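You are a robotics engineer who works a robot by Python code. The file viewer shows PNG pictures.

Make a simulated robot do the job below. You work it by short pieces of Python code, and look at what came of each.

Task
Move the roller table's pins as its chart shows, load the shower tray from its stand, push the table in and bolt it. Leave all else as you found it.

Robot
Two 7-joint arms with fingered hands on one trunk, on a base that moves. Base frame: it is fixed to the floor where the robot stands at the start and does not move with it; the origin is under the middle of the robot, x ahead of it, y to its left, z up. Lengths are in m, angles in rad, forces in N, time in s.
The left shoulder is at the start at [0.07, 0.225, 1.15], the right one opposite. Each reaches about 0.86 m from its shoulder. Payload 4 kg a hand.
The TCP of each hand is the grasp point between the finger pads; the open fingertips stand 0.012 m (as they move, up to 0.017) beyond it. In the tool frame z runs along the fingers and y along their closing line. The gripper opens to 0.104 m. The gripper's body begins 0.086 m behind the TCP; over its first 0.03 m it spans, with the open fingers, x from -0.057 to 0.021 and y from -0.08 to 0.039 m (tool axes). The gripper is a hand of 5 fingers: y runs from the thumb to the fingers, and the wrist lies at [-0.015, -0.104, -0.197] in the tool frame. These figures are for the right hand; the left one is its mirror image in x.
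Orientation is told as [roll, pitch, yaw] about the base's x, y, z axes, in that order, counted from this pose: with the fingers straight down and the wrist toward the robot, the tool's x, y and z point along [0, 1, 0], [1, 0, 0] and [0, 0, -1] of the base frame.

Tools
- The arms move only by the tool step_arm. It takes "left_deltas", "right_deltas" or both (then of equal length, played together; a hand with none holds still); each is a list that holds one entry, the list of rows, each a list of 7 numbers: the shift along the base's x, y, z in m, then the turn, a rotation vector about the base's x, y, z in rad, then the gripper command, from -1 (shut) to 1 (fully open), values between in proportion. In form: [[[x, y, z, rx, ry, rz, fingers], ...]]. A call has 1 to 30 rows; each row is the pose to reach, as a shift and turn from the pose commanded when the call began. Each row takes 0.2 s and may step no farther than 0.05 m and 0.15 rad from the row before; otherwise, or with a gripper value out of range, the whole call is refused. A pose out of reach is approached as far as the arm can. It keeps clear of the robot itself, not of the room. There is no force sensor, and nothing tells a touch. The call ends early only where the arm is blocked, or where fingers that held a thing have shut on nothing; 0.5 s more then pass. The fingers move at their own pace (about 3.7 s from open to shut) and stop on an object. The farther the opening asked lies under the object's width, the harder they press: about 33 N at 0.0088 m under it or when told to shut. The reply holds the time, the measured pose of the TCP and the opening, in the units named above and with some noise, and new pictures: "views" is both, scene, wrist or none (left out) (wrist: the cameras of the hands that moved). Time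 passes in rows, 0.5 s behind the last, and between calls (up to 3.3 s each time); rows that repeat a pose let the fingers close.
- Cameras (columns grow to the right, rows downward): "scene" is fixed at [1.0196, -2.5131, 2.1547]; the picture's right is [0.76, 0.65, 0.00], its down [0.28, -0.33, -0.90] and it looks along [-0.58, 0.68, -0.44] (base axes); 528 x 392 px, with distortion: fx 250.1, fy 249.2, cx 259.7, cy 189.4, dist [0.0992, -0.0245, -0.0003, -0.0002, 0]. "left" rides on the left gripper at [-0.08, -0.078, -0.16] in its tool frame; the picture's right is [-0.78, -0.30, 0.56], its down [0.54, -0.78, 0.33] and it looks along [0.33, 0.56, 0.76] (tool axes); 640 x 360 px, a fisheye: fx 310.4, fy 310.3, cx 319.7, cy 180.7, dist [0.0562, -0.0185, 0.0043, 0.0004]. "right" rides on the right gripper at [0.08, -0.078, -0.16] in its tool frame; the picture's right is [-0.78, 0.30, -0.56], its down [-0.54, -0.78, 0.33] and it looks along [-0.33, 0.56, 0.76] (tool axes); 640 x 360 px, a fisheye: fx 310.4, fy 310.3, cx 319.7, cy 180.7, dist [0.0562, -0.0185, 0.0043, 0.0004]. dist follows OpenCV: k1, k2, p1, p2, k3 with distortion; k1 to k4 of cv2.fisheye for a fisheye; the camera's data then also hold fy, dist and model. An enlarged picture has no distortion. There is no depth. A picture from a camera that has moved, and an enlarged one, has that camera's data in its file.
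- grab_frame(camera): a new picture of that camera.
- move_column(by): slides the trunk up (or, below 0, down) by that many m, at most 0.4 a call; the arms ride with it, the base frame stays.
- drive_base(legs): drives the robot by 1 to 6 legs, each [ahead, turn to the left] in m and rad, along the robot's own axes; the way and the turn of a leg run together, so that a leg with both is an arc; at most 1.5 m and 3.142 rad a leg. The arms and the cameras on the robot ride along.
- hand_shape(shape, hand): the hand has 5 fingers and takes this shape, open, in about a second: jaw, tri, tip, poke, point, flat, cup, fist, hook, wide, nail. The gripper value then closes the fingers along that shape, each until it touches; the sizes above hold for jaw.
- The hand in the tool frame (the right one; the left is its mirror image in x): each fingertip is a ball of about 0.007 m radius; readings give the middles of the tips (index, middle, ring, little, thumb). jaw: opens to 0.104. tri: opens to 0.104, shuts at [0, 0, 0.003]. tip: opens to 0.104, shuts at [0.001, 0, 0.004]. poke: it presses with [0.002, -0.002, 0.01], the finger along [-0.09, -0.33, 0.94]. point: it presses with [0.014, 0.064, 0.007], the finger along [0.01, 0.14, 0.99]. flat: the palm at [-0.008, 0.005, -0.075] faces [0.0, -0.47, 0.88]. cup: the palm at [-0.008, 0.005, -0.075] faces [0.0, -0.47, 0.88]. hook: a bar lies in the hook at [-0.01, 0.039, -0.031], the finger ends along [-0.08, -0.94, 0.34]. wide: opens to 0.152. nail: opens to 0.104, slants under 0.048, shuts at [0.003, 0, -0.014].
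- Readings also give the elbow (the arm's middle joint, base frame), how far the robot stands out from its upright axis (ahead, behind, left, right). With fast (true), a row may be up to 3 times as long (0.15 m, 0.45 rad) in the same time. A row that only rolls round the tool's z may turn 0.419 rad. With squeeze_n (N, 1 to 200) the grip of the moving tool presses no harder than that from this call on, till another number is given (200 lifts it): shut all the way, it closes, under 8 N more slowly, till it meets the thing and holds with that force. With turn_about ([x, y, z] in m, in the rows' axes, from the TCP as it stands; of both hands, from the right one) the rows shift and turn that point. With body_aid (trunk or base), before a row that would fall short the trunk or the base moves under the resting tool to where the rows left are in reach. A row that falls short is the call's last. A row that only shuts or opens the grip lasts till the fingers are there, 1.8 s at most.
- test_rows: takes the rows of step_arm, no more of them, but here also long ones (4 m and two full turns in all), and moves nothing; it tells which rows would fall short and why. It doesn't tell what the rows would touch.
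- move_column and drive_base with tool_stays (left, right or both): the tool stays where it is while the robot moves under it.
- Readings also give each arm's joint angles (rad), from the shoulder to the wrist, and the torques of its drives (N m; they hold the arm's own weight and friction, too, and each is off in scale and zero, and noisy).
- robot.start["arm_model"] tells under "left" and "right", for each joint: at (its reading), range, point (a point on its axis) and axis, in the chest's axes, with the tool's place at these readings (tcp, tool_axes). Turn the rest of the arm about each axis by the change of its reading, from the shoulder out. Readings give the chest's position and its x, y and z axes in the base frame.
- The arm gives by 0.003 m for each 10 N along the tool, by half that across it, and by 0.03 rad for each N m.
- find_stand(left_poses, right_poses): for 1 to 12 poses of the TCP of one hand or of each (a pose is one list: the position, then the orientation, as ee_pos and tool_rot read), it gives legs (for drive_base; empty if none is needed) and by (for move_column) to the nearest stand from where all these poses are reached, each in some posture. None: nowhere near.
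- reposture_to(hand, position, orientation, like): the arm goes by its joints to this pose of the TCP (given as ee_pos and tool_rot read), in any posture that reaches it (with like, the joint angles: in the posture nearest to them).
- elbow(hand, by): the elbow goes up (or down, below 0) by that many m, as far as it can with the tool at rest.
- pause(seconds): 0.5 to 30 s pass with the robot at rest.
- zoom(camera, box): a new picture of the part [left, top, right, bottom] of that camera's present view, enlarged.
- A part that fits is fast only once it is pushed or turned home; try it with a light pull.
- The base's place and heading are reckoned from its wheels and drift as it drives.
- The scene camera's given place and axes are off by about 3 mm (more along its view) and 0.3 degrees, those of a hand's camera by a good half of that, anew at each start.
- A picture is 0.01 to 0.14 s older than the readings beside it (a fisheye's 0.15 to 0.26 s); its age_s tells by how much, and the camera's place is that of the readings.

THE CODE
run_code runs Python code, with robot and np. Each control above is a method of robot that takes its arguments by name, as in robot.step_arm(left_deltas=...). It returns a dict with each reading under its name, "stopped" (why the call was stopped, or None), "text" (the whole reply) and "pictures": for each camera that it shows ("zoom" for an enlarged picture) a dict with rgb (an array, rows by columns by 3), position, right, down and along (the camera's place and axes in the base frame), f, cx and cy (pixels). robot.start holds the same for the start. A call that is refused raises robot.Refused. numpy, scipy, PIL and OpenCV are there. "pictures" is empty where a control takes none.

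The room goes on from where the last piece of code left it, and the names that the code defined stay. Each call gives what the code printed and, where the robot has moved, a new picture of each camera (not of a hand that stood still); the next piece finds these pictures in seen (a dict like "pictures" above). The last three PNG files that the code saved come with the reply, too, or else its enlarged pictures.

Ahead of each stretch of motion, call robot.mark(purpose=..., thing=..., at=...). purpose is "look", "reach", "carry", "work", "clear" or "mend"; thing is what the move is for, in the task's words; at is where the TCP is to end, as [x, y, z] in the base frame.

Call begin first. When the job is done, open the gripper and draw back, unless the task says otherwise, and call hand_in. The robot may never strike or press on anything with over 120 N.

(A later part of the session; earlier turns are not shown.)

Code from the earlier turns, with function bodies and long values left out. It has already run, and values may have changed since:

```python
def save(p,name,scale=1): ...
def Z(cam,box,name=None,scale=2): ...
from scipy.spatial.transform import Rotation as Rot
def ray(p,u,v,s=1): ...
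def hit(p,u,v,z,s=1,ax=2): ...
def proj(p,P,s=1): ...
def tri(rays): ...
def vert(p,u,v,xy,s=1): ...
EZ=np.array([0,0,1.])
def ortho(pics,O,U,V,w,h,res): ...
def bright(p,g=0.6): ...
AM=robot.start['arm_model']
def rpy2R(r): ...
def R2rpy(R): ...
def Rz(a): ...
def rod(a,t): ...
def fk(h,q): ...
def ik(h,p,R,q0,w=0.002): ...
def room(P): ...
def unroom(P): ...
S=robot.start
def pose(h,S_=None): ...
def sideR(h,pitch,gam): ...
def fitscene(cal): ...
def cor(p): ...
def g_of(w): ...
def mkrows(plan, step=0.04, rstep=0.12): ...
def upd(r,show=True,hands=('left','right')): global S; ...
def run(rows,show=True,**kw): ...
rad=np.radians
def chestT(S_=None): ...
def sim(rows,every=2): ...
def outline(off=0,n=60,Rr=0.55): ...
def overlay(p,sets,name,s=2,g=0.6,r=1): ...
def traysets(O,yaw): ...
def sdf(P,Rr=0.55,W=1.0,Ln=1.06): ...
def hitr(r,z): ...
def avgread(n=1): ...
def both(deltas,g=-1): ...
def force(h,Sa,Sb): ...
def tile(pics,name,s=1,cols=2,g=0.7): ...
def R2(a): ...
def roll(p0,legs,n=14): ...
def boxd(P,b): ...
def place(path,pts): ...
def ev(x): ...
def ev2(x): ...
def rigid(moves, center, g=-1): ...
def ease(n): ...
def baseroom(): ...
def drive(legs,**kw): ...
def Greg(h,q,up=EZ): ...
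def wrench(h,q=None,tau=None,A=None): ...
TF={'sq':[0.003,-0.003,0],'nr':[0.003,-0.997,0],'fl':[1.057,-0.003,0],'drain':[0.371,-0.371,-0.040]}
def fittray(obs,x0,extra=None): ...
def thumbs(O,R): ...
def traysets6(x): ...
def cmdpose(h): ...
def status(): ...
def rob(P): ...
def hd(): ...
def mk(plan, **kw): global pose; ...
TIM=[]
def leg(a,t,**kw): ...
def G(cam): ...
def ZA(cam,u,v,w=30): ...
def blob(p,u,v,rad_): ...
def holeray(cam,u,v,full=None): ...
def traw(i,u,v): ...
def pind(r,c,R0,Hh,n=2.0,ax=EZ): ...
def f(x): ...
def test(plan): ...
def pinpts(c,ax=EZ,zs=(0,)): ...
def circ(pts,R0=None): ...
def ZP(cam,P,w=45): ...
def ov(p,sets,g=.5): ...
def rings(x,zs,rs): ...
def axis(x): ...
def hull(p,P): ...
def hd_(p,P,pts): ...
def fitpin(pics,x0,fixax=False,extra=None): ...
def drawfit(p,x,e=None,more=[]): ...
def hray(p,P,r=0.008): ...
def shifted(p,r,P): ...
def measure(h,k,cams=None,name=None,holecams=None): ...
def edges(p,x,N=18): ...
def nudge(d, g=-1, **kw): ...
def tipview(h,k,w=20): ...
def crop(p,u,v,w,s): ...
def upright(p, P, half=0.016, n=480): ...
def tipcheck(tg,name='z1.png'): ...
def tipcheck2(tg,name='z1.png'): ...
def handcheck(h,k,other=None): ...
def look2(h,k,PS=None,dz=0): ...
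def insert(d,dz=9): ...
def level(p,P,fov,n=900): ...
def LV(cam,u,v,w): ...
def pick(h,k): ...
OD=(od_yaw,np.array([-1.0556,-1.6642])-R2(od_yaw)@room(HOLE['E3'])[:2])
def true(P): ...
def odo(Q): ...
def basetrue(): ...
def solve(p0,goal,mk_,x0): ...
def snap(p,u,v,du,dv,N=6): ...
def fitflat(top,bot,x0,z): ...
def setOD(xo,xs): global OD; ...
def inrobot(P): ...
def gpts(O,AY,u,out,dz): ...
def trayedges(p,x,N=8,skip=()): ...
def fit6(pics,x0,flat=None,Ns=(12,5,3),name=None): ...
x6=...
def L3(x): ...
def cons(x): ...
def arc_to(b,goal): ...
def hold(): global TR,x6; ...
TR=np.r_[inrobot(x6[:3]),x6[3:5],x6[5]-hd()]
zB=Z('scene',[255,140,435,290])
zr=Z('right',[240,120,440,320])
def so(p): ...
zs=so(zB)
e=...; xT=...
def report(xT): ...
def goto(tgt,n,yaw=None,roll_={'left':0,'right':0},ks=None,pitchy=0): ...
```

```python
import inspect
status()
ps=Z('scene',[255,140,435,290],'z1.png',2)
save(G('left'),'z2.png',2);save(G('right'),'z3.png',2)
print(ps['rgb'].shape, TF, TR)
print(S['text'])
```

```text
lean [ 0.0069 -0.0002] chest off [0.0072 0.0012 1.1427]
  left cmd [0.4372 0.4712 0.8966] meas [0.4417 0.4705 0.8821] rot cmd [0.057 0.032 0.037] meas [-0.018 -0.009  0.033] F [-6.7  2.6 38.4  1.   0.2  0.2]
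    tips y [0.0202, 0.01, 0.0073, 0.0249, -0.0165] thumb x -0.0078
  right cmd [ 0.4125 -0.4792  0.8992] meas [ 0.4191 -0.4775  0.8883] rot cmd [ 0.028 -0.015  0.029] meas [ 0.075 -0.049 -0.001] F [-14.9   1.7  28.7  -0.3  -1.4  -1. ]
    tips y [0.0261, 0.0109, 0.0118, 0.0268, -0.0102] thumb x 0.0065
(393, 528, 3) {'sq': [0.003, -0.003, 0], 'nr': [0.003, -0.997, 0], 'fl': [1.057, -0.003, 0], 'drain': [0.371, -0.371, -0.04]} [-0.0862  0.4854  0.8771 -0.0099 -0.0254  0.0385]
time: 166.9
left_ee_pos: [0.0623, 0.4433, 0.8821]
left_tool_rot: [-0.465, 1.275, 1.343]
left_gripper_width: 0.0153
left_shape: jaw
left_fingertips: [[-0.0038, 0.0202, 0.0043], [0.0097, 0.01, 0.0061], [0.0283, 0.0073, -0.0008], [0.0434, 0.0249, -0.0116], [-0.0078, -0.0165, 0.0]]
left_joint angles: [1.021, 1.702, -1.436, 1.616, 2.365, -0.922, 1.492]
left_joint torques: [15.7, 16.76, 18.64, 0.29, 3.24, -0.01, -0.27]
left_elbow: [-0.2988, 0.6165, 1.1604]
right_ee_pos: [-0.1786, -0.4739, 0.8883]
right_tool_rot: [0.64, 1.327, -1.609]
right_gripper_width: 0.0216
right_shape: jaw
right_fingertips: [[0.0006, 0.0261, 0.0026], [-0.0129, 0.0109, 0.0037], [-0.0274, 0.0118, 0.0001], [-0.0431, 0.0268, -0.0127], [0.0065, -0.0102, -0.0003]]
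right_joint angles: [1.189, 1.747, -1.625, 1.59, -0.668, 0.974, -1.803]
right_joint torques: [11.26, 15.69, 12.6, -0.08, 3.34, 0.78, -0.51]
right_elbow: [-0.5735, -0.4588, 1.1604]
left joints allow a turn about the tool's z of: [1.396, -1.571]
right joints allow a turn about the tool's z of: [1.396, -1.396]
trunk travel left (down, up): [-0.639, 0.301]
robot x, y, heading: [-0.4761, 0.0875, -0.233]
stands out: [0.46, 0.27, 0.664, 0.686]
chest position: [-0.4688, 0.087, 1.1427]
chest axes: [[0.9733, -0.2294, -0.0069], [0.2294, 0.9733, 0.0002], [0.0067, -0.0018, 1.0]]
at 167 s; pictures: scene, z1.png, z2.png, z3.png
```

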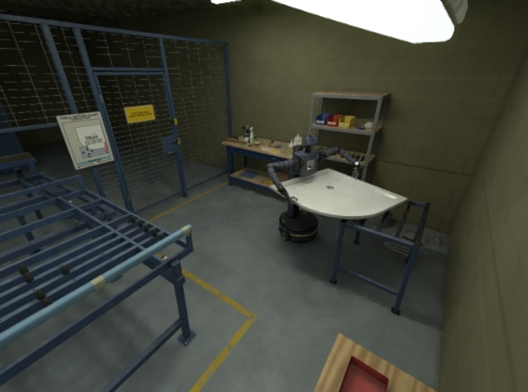

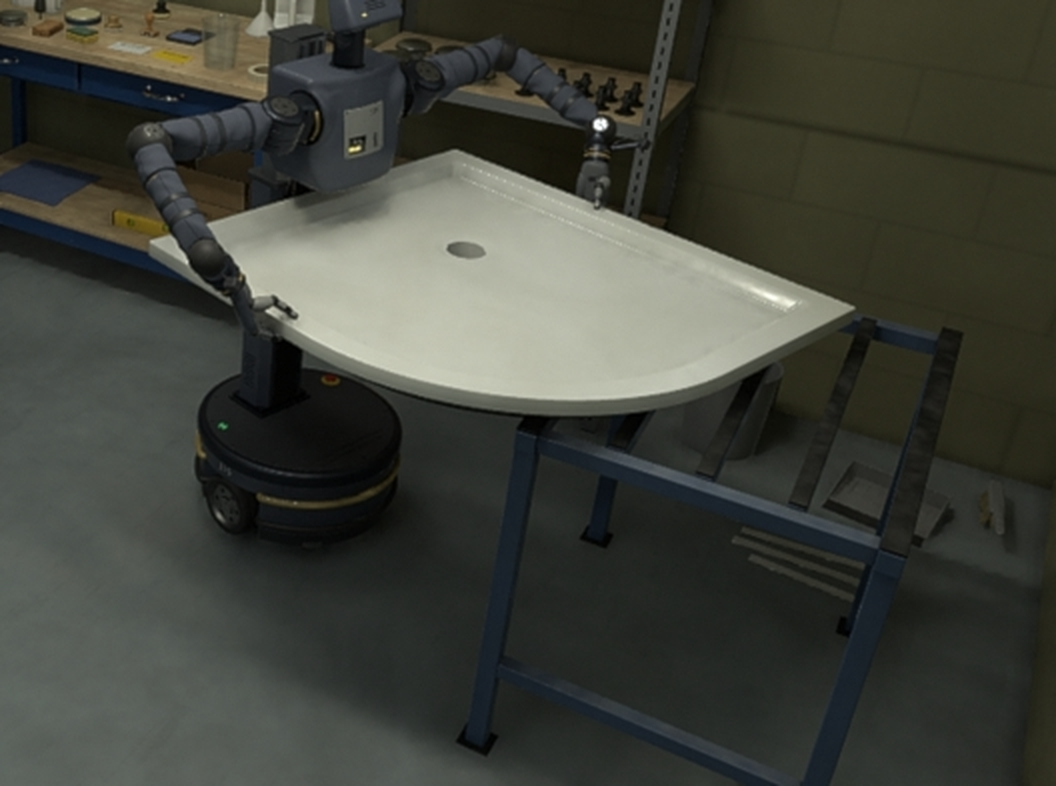

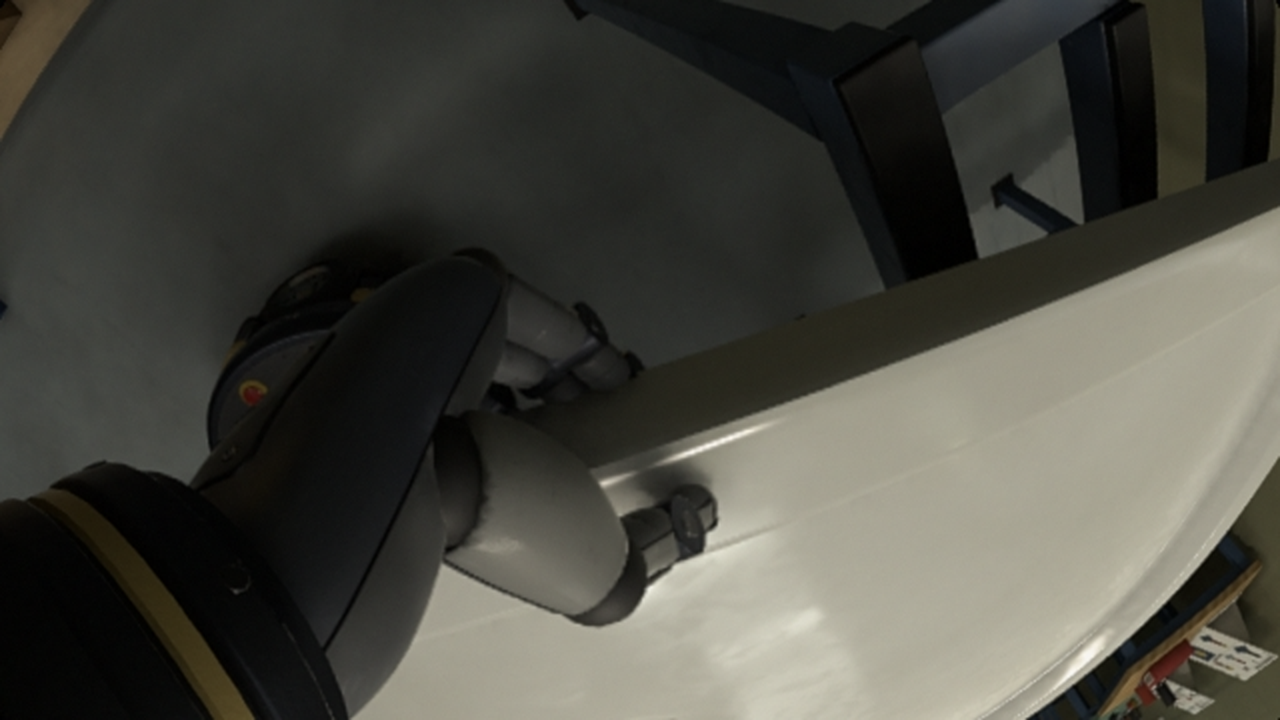

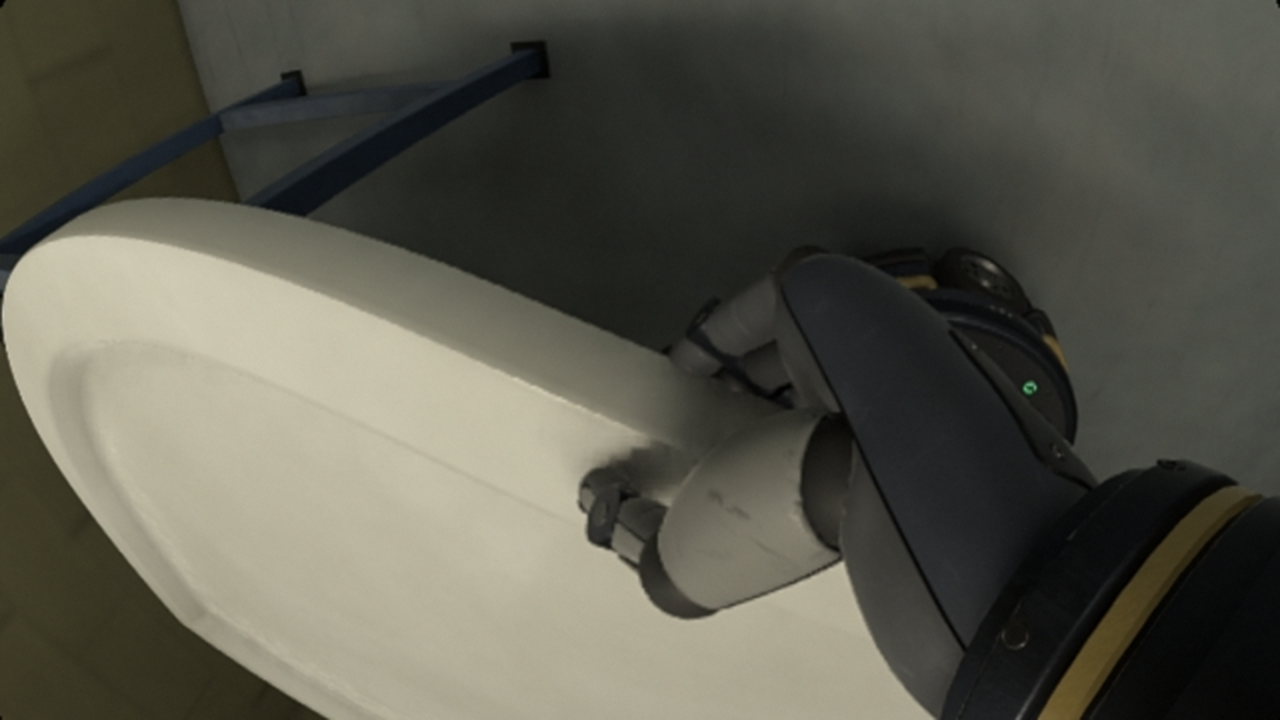

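```python
print(TIM)
Z('scene',[55,110,120,175],'z1.png',2)
p=Z('scene',[272,205,328,250]);save(p,'z2.png',2)
import glob,os
print(sorted(glob.glob('*.png')),os.getcwd())
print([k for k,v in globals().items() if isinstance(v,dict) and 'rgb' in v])
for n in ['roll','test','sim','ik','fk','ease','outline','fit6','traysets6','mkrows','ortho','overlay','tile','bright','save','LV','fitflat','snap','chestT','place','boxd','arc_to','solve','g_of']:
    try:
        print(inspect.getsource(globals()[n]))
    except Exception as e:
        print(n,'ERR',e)
```

```text
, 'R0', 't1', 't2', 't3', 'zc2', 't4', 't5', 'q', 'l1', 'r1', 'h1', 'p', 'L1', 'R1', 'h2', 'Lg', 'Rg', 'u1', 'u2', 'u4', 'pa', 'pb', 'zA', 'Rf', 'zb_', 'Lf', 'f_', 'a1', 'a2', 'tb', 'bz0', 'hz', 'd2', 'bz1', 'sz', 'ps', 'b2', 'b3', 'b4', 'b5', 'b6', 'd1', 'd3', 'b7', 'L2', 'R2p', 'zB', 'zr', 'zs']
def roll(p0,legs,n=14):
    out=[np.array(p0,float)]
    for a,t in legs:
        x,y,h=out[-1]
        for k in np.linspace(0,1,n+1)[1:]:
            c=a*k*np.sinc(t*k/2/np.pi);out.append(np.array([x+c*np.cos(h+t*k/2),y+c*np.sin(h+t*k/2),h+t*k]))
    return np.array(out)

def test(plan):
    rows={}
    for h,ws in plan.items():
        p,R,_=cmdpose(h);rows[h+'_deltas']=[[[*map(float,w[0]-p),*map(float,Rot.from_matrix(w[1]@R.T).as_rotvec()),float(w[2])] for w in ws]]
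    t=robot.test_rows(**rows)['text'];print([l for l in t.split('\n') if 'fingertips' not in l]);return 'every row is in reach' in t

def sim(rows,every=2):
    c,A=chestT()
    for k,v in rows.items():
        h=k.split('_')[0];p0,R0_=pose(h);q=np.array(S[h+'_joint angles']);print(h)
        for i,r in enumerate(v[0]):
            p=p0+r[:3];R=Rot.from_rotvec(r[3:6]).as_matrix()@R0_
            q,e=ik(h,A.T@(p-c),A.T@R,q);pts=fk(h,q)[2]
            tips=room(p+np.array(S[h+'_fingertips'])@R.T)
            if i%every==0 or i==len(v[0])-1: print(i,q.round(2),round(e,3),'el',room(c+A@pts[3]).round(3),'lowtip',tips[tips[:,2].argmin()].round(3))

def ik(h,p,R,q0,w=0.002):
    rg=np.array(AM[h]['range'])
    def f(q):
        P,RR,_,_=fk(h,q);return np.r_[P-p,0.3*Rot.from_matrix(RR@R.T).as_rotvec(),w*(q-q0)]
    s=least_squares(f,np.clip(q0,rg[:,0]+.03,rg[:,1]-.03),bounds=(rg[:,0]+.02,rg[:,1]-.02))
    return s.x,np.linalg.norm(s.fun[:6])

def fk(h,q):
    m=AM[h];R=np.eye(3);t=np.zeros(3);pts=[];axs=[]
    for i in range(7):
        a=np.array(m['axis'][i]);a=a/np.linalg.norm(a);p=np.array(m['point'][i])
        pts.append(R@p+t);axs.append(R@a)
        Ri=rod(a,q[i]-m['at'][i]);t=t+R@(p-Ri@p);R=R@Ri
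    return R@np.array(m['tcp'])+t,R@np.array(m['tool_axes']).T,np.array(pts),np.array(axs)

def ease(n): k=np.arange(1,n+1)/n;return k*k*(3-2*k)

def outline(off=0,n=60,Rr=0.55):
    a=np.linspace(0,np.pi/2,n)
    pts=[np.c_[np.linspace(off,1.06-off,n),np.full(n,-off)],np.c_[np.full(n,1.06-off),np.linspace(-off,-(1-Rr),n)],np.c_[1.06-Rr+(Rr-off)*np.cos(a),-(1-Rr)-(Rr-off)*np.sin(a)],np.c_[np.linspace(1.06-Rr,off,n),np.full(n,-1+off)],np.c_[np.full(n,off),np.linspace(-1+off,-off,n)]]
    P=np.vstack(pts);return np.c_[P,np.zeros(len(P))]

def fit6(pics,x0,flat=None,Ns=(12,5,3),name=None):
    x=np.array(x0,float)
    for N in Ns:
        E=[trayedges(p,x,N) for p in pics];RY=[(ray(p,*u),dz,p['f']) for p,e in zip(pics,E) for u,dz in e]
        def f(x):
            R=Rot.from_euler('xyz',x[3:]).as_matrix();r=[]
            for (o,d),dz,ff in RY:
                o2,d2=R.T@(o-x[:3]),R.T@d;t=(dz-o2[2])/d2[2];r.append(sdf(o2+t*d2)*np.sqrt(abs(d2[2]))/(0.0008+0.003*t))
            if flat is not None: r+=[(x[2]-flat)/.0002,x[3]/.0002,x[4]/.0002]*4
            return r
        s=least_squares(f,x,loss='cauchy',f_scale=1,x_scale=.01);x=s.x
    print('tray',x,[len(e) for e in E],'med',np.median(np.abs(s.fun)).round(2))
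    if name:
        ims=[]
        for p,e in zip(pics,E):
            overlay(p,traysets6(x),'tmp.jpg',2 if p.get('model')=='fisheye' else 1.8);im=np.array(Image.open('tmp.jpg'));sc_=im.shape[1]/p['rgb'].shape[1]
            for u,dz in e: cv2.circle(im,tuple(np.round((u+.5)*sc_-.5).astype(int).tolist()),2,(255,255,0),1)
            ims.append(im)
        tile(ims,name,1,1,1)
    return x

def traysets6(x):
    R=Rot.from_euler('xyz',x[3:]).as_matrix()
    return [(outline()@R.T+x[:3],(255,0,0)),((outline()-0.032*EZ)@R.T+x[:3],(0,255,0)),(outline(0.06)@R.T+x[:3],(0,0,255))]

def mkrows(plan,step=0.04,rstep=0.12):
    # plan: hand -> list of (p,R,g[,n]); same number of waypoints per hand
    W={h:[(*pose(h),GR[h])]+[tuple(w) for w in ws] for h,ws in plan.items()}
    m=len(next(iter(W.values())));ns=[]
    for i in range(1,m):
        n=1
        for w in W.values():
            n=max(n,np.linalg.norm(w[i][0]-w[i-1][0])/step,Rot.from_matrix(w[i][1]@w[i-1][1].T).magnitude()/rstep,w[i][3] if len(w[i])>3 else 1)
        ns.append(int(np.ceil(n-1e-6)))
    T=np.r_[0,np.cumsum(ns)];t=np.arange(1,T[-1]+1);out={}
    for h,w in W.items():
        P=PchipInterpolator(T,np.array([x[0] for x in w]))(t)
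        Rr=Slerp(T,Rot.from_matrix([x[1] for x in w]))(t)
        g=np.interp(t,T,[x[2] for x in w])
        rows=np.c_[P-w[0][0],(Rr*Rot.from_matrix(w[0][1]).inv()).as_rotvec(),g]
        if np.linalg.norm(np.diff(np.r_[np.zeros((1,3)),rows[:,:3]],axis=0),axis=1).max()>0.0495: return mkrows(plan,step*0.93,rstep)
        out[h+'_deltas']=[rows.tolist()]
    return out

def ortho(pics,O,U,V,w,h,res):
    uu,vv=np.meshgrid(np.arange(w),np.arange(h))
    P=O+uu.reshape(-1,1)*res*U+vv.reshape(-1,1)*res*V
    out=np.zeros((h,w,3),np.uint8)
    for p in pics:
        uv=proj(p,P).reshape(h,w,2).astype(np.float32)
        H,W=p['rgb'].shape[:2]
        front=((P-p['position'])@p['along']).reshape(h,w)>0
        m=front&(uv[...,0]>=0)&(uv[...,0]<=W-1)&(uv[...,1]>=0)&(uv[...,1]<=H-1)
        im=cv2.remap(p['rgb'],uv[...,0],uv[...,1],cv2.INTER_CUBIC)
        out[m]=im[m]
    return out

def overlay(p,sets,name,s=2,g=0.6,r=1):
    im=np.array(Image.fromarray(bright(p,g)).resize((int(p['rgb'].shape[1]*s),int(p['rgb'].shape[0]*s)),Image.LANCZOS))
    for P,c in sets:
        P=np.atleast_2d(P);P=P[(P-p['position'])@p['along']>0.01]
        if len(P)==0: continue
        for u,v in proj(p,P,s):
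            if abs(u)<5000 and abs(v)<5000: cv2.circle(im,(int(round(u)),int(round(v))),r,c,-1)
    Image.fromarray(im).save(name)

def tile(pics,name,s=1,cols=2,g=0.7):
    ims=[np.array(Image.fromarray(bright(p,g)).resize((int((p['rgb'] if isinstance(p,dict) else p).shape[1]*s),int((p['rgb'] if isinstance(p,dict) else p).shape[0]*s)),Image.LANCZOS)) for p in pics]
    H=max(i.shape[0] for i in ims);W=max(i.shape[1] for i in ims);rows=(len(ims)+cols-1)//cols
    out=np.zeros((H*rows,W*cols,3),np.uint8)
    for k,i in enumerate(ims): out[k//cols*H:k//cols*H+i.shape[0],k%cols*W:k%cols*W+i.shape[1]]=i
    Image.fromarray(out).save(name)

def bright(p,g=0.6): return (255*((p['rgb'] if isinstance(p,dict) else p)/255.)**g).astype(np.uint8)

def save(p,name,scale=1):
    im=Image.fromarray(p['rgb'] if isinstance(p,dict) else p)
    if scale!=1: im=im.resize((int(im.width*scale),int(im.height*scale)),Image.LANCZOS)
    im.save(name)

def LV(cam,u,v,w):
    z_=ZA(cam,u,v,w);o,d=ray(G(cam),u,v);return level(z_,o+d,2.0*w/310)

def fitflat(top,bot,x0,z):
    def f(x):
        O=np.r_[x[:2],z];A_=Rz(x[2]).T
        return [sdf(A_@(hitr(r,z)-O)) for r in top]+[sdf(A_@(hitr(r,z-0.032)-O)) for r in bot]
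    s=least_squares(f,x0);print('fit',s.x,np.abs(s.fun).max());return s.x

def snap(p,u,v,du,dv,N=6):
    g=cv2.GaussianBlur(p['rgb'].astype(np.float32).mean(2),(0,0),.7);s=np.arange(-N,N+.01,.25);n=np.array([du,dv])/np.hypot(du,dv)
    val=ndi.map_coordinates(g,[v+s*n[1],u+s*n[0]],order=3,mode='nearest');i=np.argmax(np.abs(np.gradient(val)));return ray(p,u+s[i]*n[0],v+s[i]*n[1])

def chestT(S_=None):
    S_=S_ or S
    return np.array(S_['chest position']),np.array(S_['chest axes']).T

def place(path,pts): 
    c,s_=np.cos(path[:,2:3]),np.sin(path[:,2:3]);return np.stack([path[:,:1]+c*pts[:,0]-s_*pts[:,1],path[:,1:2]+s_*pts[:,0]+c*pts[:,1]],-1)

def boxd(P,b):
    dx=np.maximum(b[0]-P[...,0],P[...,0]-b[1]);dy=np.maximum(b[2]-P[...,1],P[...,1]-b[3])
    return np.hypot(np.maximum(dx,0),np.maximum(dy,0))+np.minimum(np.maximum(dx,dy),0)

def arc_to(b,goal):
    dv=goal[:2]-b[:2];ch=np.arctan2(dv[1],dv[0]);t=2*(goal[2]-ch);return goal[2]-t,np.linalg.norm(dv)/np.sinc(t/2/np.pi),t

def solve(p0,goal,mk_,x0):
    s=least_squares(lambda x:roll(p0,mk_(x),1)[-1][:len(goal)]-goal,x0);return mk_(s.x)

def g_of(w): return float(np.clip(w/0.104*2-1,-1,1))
at 167 s; pictures: z1.png, z2.png
```

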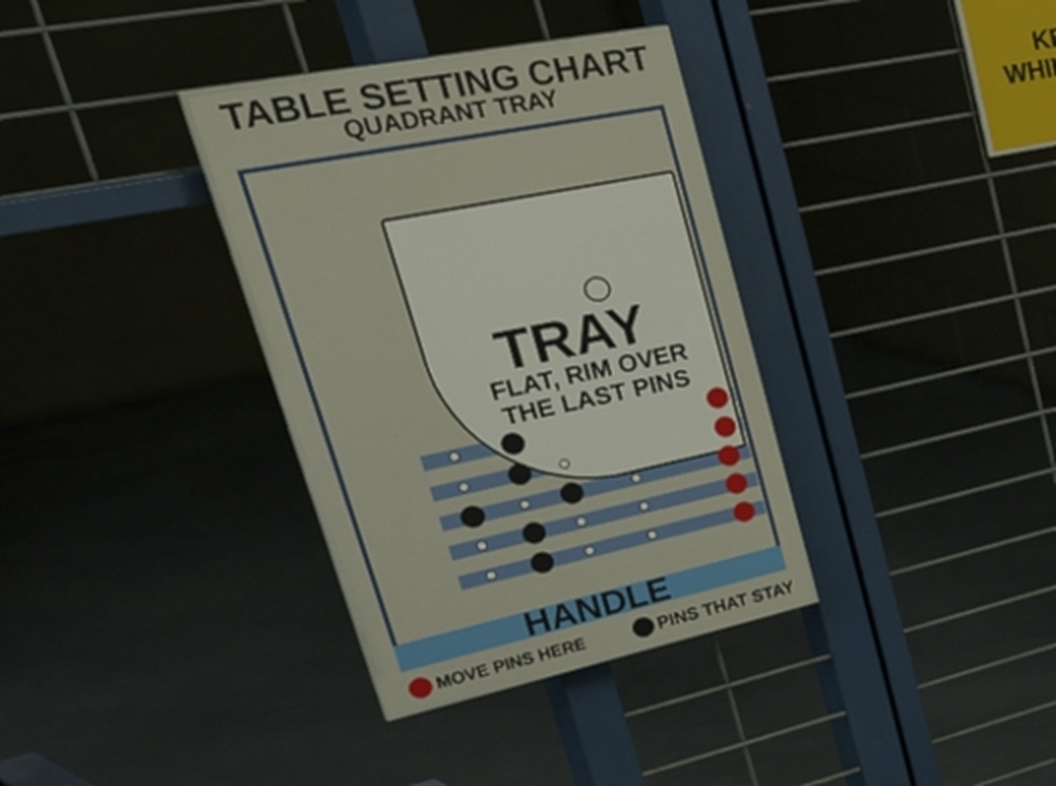

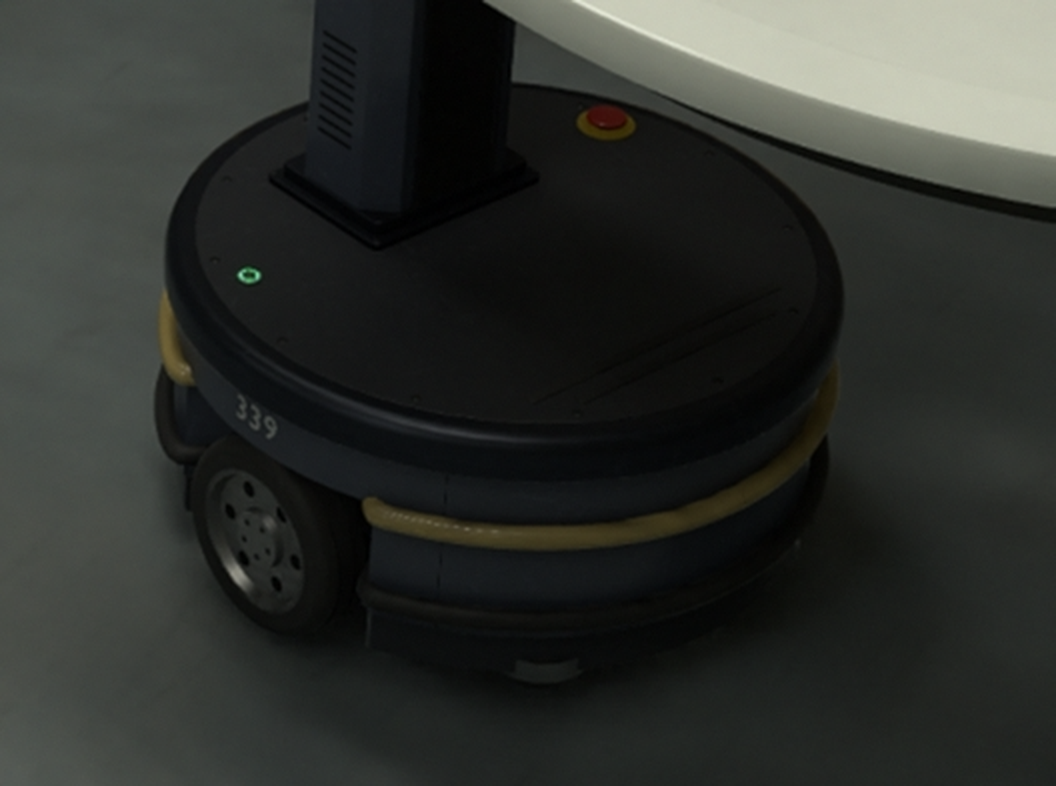

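```python
print(TIM)
for h in ('left','right'): print(h,np.array(AM[h]['range']).round(2).tolist()); c,A=chestT(); print((inrobot(c)+ (Rz(-hd())@A@fk(h,S[h+'_joint angles'])[2].T).T).round(3))
def nxt(legv,P):
    b=roll([0,0,0],[legv],1)[-1];return np.r_[b[:2],0]+Rz(b[2])@np.array(P)
L1_=[0.15,0.18]
tg={'left':nxt(L1_,[0.437,0.468,0.896]),'right':nxt(L1_,[0.4125,-0.477,0.898])}
print(tg)
test({h:[(rob(tg[h]),Rz(hd()+L1_[1])@sideR(h,rad(18),rad(25)),-1)] for h in tg})
print(roll(basetrue(),[L1_,[0.17,0.2]],1))
q=cor(p)
print('caster',inrobot(odo(room(hit(q,545/2,680/2,0.0)))),'wheel',inrobot(odo(room(hit(q,295/2,632/2,0.0)))))
```

```text
[(-0.17, 0, 2.0), (0, np.float64(-1.8365524856447821), 4.8), (np.float64(1.2317276076163017), 0, 6.5), (0.33, np.float64(0.6171068126748342), 2.5), (0.3, 0, 2.4), (-0.365, 0, 2.7), (0, np.float64(1.591063839058455), 4.4), (0.41, 0.07, 2.9), (-0.45, 0, 3.8)]
left [[-1.15, 2.97], [-0.4, 2.57], [-2.57, 2.57], [0.03, 2.51], [-2.86, 2.86], [-2.01, 2.01], [-3.0, 3.0]]
[[0.077 0.156 1.142]
 [0.077 0.226 1.142]
 [0.066 0.324 1.149]
 [0.058 0.556 1.157]
 [0.146 0.584 1.118]
 [0.338 0.603 1.032]
 [0.358 0.575 0.989]]
right [[-1.15, 2.97], [-0.4, 2.57], [-2.57, 2.57], [0.03, 2.51], [-2.86, 2.86], [-2.01, 2.01], [-3.0, 3.0]]
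[[ 0.077 -0.154  1.142]
 [ 0.077 -0.224  1.142]
 [ 0.061 -0.321  1.149]
 [ 0.042 -0.552  1.156]
 [ 0.128 -0.587  1.115]
 [ 0.316 -0.62   1.025]
 [ 0.337 -0.589  0.985]]
{'left': array([0.4953, 0.5521, 0.896 ]), 'right': array([ 0.6404, -0.382 ,  0.898 ])}
['every row is in reach']
[[-0.4506  0.1174 -0.3432]
 [-0.3056  0.0799 -0.1632]
 [-0.1362  0.0691  0.0368]]
caster [ 0.1972 -0.1218  0.    ] wheel [ 0.0417 -0.2419  0.    ]
at 167 s; pictures: scene
```

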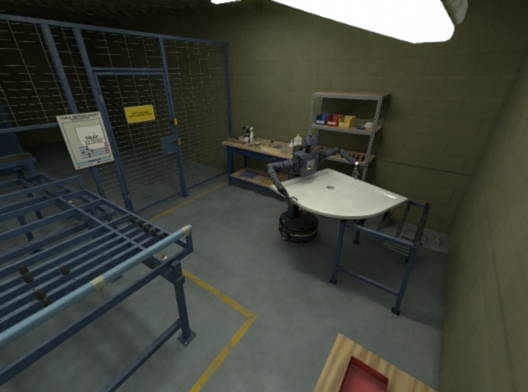

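```python
def stroke(legv,n=10,dz=0,sq=0,ks=None):
    # move both hands as if the base had driven this leg
    rows={}
    for h in ('left','right'):
        P=inrobot(pose(h)[0]);s=1 if h=='left' else -1;rr=[]
        for k in (ease(n) if ks is None else ks):
            d=Rz(hd())@(nxt([legv[0]*k,legv[1]*k],P+[0,-s*sq*k,0])-P)+EZ*dz*k
            rr.append([*map(float,d),0,0,float(legv[1]*k),-1])
        rows[h+'_deltas']=[rr]
    return rows
rows=stroke([0.15,0.18],10,0,0.002)
robot.mark(purpose='mend',thing='shower tray',at=[float(v) for v in pose('right')[0]+rows['right_deltas'][0][-1][:3]])
run(rows);status()
ps=Z('scene',[255,140,435,290],'z1.png',2)
```

```text
t 169.4 stopped None base [-0.476, 0.0874, -0.233] chest z 1.1435
  left [0.1397, 0.5121, 0.8835] [-0.446, 1.276, 1.539] w 0.0166 q [1.014, 1.548, -1.344, 1.255, 2.365, -1.021, 1.539] tau [22.89, 19.29, 22.53, -1.66, 4.22, 1.25, -0.17] el [-0.2578, 0.6061, 1.1321]
  right [0.0615, -0.4338, 0.8871] [0.546, 1.326, -1.516] w 0.0208 q [1.297, 0.988, -1.466, 0.878, -0.866, 1.239, -1.689] tau [25.8, 2.55, 12.14, 2.05, 4.39, -0.8, -0.42] el [-0.3328, -0.4485, 1.0918]
  NOTE ["left joints allow a turn about the tool's z of: [0.698, -0.873]", "right joints allow a turn about the tool's z of: [0.349, -1.222]"]
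 lean [0.0083 0.0017] chest off [0.0078 0.0038 1.1435]
  left cmd [0.4947 0.5542 0.8963] meas [0.501  0.5554 0.8835] rot cmd [0.043 0.048 0.231] meas [-0.019 -0.005  0.21 ] F [-1.8  2.6 42.8  0.9  0.4  0.1]
    tips y [0.0214, 0.011, 0.0105, 0.0275, -0.0161] thumb x -0.0069
  right cmd [ 0.64   -0.3809  0.8993] meas [ 0.6433 -0.383   0.8871] rot cmd [ 0.014 -0.017  0.199] meas [ 0.073 -0.02   0.182] F [ 2.   2.5 17.8  0.8 -1.1  0. ]
    tips y [0.0236, 0.0096, 0.0118, 0.0268, -0.0118] thumb x 0.0056
at 169 s; pictures: scene, right, left, z1.png
```

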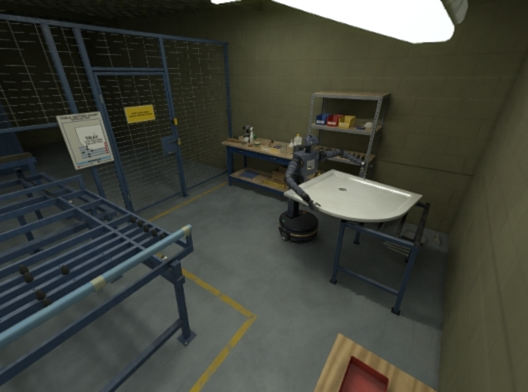

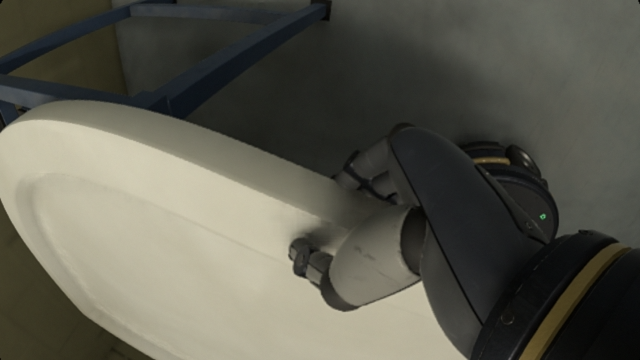

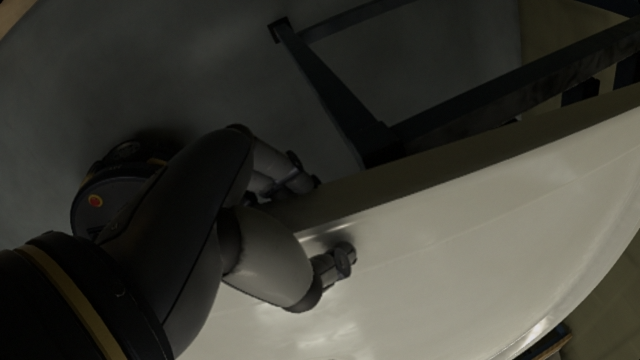

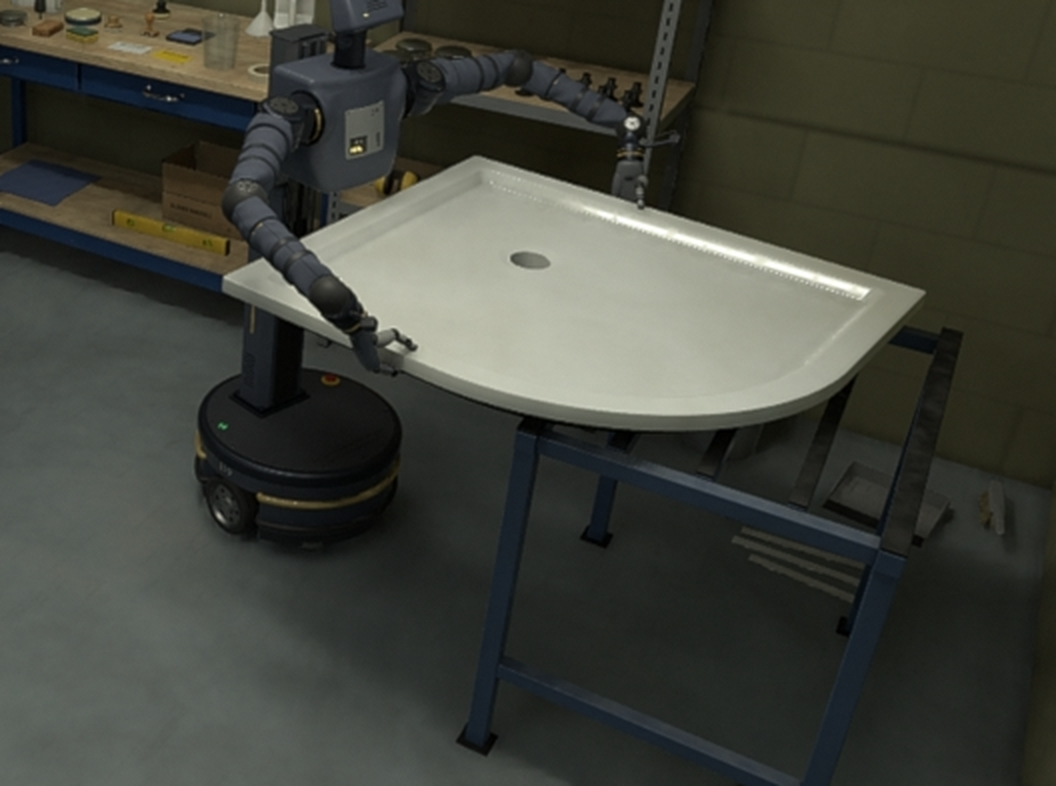

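```python
robot.mark(purpose='mend',thing='shower tray',at=[float(v) for v in pose('right')[0]])
r=leg(0.15,0.18,tool_stays='both');status();print(basetrue())
ps=Z('scene',[255,140,435,290],'z1.png',2)
```

```text
t 173.3 stopped None base [-0.3265, 0.0634, -0.057] chest z 1.1417
  left [0.1381, 0.5147, 0.8863] [-0.442, 1.27, 1.549] w 0.0171 q [0.99, 1.707, -1.393, 1.618, 2.358, -0.934, 1.508] tau [18.79, 13.39, 22.21, 2.56, 5.13, 0.8, -0.25] el [-0.2434, 0.6175, 1.1591]
  right [0.0649, -0.4308, 0.8889] [0.579, 1.323, -1.475] w 0.0207 q [1.15, 1.745, -1.58, 1.595, -0.681, 0.988, -1.787] tau [12.82, 16.17, 14.5, 0.57, 4.44, 0.7, -0.54] el [-0.3204, -0.4866, 1.1586]
 room pose [-0.3201  0.0902 -0.1399]
  took (0.15, 0.18, 3.9) expected pose [-0.3211  0.093  -0.1359]
 lean [0.0073 0.0004] chest off [0.0057 0.0032 1.1417]
  left cmd [0.4328 0.4756 0.8889] meas [0.4381 0.477  0.8863] rot cmd [0.026 0.01  0.06 ] meas [-0.013 -0.002  0.041] F [-0.1 -5.  42.   0.5  0.2  0.2]
    tips y [0.0214, 0.011, 0.0105, 0.0275, -0.0146] thumb x -0.0075
  right cmd [ 0.4152 -0.4712  0.8916] meas [ 0.4189 -0.4711  0.8889] rot cmd [ 0.046 -0.052  0.025] meas [ 0.069 -0.034  0.016] F [-14.    0.2  33.1   0.2  -1.6  -1.1]
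    tips y [0.0239, 0.0096, 0.0118, 0.0268, -0.0107] thumb x 0.0058
[-0.3046  0.077  -0.1672]
at 173 s; pictures: scene, right, z1.png
```

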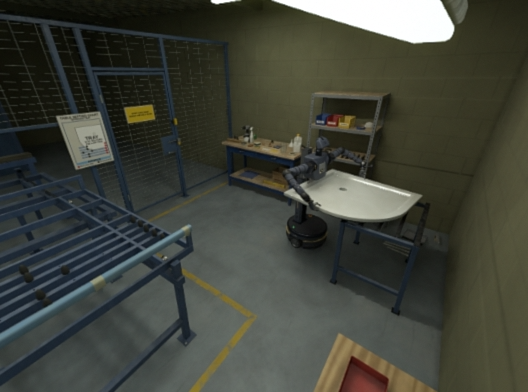

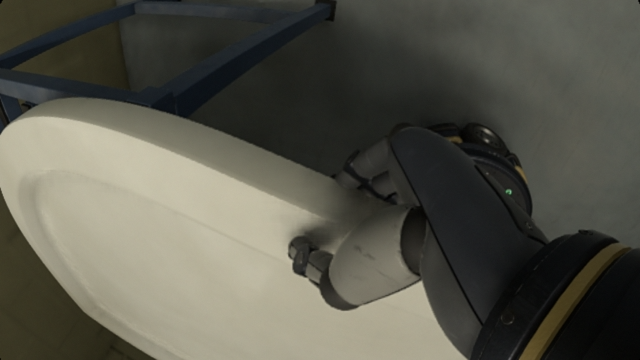

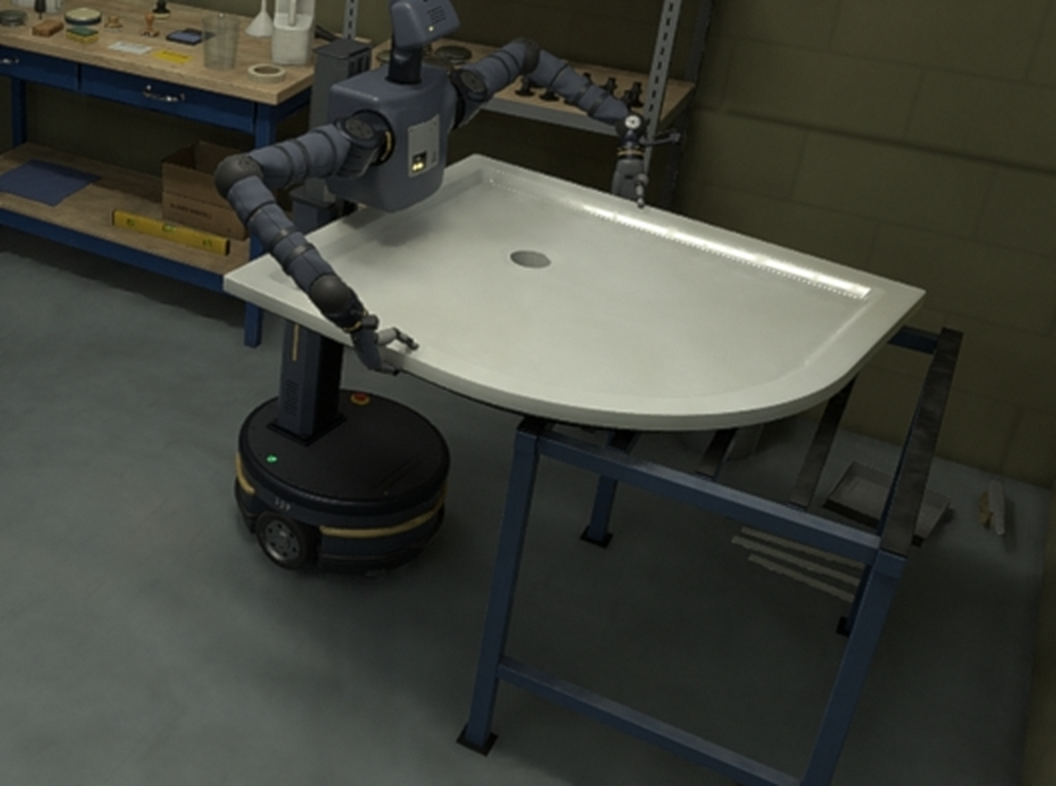

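```python
COMT=np.array([.503,-.475])
def contacts(C,yaw,mode):
    P=[]
    for X,(y0,y1) in zip((0.27,0.42,0.57,0.72,0.87),((-.46,.44),(-.41,.39),(-.41,.39),(-.41,.39),(-.46,.44))):
        q=np.c_[np.full(91,X),np.linspace(y0,y1,91)];t=(q-C)@R2(yaw)+COMT
        m=np.array([sdf(np.r_[a,0])<-0.11 for a in t]);q=q[m]
        if len(q)>1: P+=list(q[[0,-1]] if mode=='ends' else q[::5])
    P=np.array(P);r=P-C;act=np.ones(len(P),bool)
    for _ in range(20):
        A_=np.c_[np.ones(len(P)),r];c=np.linalg.solve(A_[act].T@A_[act]+1e-9*np.eye(3),[1,0,0]);n=A_@c
        if ((n>0)==act).all(): break
        act=n>0
    return P,np.maximum(n,0)
from scipy.optimize import minimize_scalar
def dragsim(C,yaw,g,path,mode):
    C=np.array(C,float);g=np.array(g)-COMT;H=C+R2(yaw)@g;out=[]
    for H2 in path:
        v=H2-H;P,n=contacts(C,yaw,mode);r=P-H;J=np.c_[-r[:,1],r[:,0]];s=np.linalg.norm(v)
        w=minimize_scalar(lambda w:(n*np.linalg.norm(v/s+w*J,axis=1)).sum(),bounds=(-5,5),method='bounded').x
        V=v/s+w*J;F=(n[:,None]*V/(np.linalg.norm(V,axis=1)[:,None]+1e-3)).sum(0)
        yaw+=w*s;H=H2;C=H-R2(yaw)@g;out.append(np.r_[H,C,np.degrees(yaw),R2(-yaw)@F])
    return np.array(out)
print(sdf(np.array([.5,-.5,0])),sdf(np.array([.05,-.5,0])))
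C0=np.array([0.48,0.1]);y0=0.04;g=[0.024,-0.12];H0=C0+R2(y0)@(g-COMT)
for mode in('ends','uni'):
    ic=H0+(C0-H0)*(0.80/0.6)
    path=[ic+R2(a)@(H0-ic) for a in np.linspace(0,1.27,26)[1:]]
    print(mode,H0);print(dragsim(C0,y0,g,path,mode)[::3].round(2))
```

```text
-0.5 -0.05
ends [-0.0128  0.4356]
[[-0.03  0.4   0.47  0.09  4.8  -0.24 -0.49]
 [-0.09  0.29  0.45  0.05 12.36 -0.25 -0.49]
 [-0.13  0.18  0.44  0.01 19.91 -0.27 -0.5 ]
 [-0.15  0.06  0.44 -0.03 27.47 -0.26 -0.5 ]
 [-0.15 -0.06  0.45 -0.08 35.1  -0.24 -0.5 ]
 [-0.13 -0.18  0.46 -0.12 42.78 -0.22 -0.51]
 [-0.1  -0.3   0.48 -0.15 50.48 -0.19 -0.51]
 [-0.05 -0.41  0.51 -0.19 58.18 -0.17 -0.51]
 [ 0.02 -0.51  0.54 -0.22 65.82 -0.14 -0.52]]
uni [-0.0128  0.4356]
[[-0.03  0.4   0.48  0.09  5.47 -0.21 -0.34]
 [-0.09  0.29  0.47  0.08 15.06 -0.25 -0.31]
 [-0.13  0.18  0.46  0.06 24.64 -0.28 -0.27]
 [-0.15  0.06  0.45  0.04 34.21 -0.31 -0.26]
 [-0.15 -0.06  0.44  0.01 43.81 -0.32 -0.25]
 [-0.13 -0.18  0.44 -0.01 53.41 -0.33 -0.23]
 [-0.1  -0.3   0.44 -0.03 62.99 -0.36 -0.21]
 [-0.05 -0.41  0.44 -0.06 72.52 -0.38 -0.2 ]
 [ 0.02 -0.51  0.44 -0.08 82.04 -0.39 -0.18]]
at 173 s; pictures: none, as the robot has not moved
```

```python
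rows=stroke([0.16,0.17],10,0.004,0.0)
robot.mark(purpose='mend',thing='shower tray',at=[float(v) for v in pose('right')[0]+rows['right_deltas'][0][-1][:3]])
t=robot.test_rows(**rows)['text'];print(t.split('\n')[0])
assert 'every row is in reach' in t
run(rows);status()
ps=Z('scene',[275,140,455,290],'z1.png',2)
```

```text
every row is in reach
t 175.7 stopped None base [-0.3264, 0.0634, -0.056] chest z 1.141
  left [0.2119, 0.5873, 0.8844] [-0.525, 1.314, 1.632] w 0.0152 q [0.993, 1.504, -1.318, 1.201, 2.407, -1.035, 1.501] tau [20.46, 17.75, 19.0, -1.97, 3.67, 1.54, -0.23] el [-0.1924, 0.6148, 1.1223]
  right [0.2982, -0.3558, 0.8864] [0.704, 1.364, -1.191] w 0.0193 q [1.283, 0.963, -1.463, 0.805, -0.803, 1.257, -1.745] tau [23.37, 0.93, 9.78, 1.69, 4.11, -1.18, -0.43] el [-0.0884, -0.4318, 1.0831]
  NOTE ["left joints allow a turn about the tool's z of: [0.698, -0.873]", "right joints allow a turn about the tool's z of: [0.349, -1.047]"]
 lean [0.0056 0.0002] chest off [0.0058 0.0034 1.141 ]
  left cmd [0.5057 0.5565 0.8927] meas [0.5081 0.5532 0.8844] rot cmd [-0.019 -0.     0.21 ] meas [-0.056 -0.028  0.202] F [ 0.3  3.5 32.6  0.5  0.1 -0. ]
    tips y [0.0218, 0.0095, 0.0072, 0.0243, -0.016] thumb x -0.0059
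  right cmd [ 0.6473 -0.381   0.8958] meas [ 0.6471 -0.3836  0.8864] rot cmd [ 0.058 -0.054  0.182] meas [ 0.119 -0.044  0.176] F [ 5.9  3.  10.2  1.4 -1.2  0.2]
    tips y [0.0217, 0.0065, 0.009, 0.0243, -0.0117] thumb x 0.003
at 176 s; pictures: scene, right, left, z1.png
```

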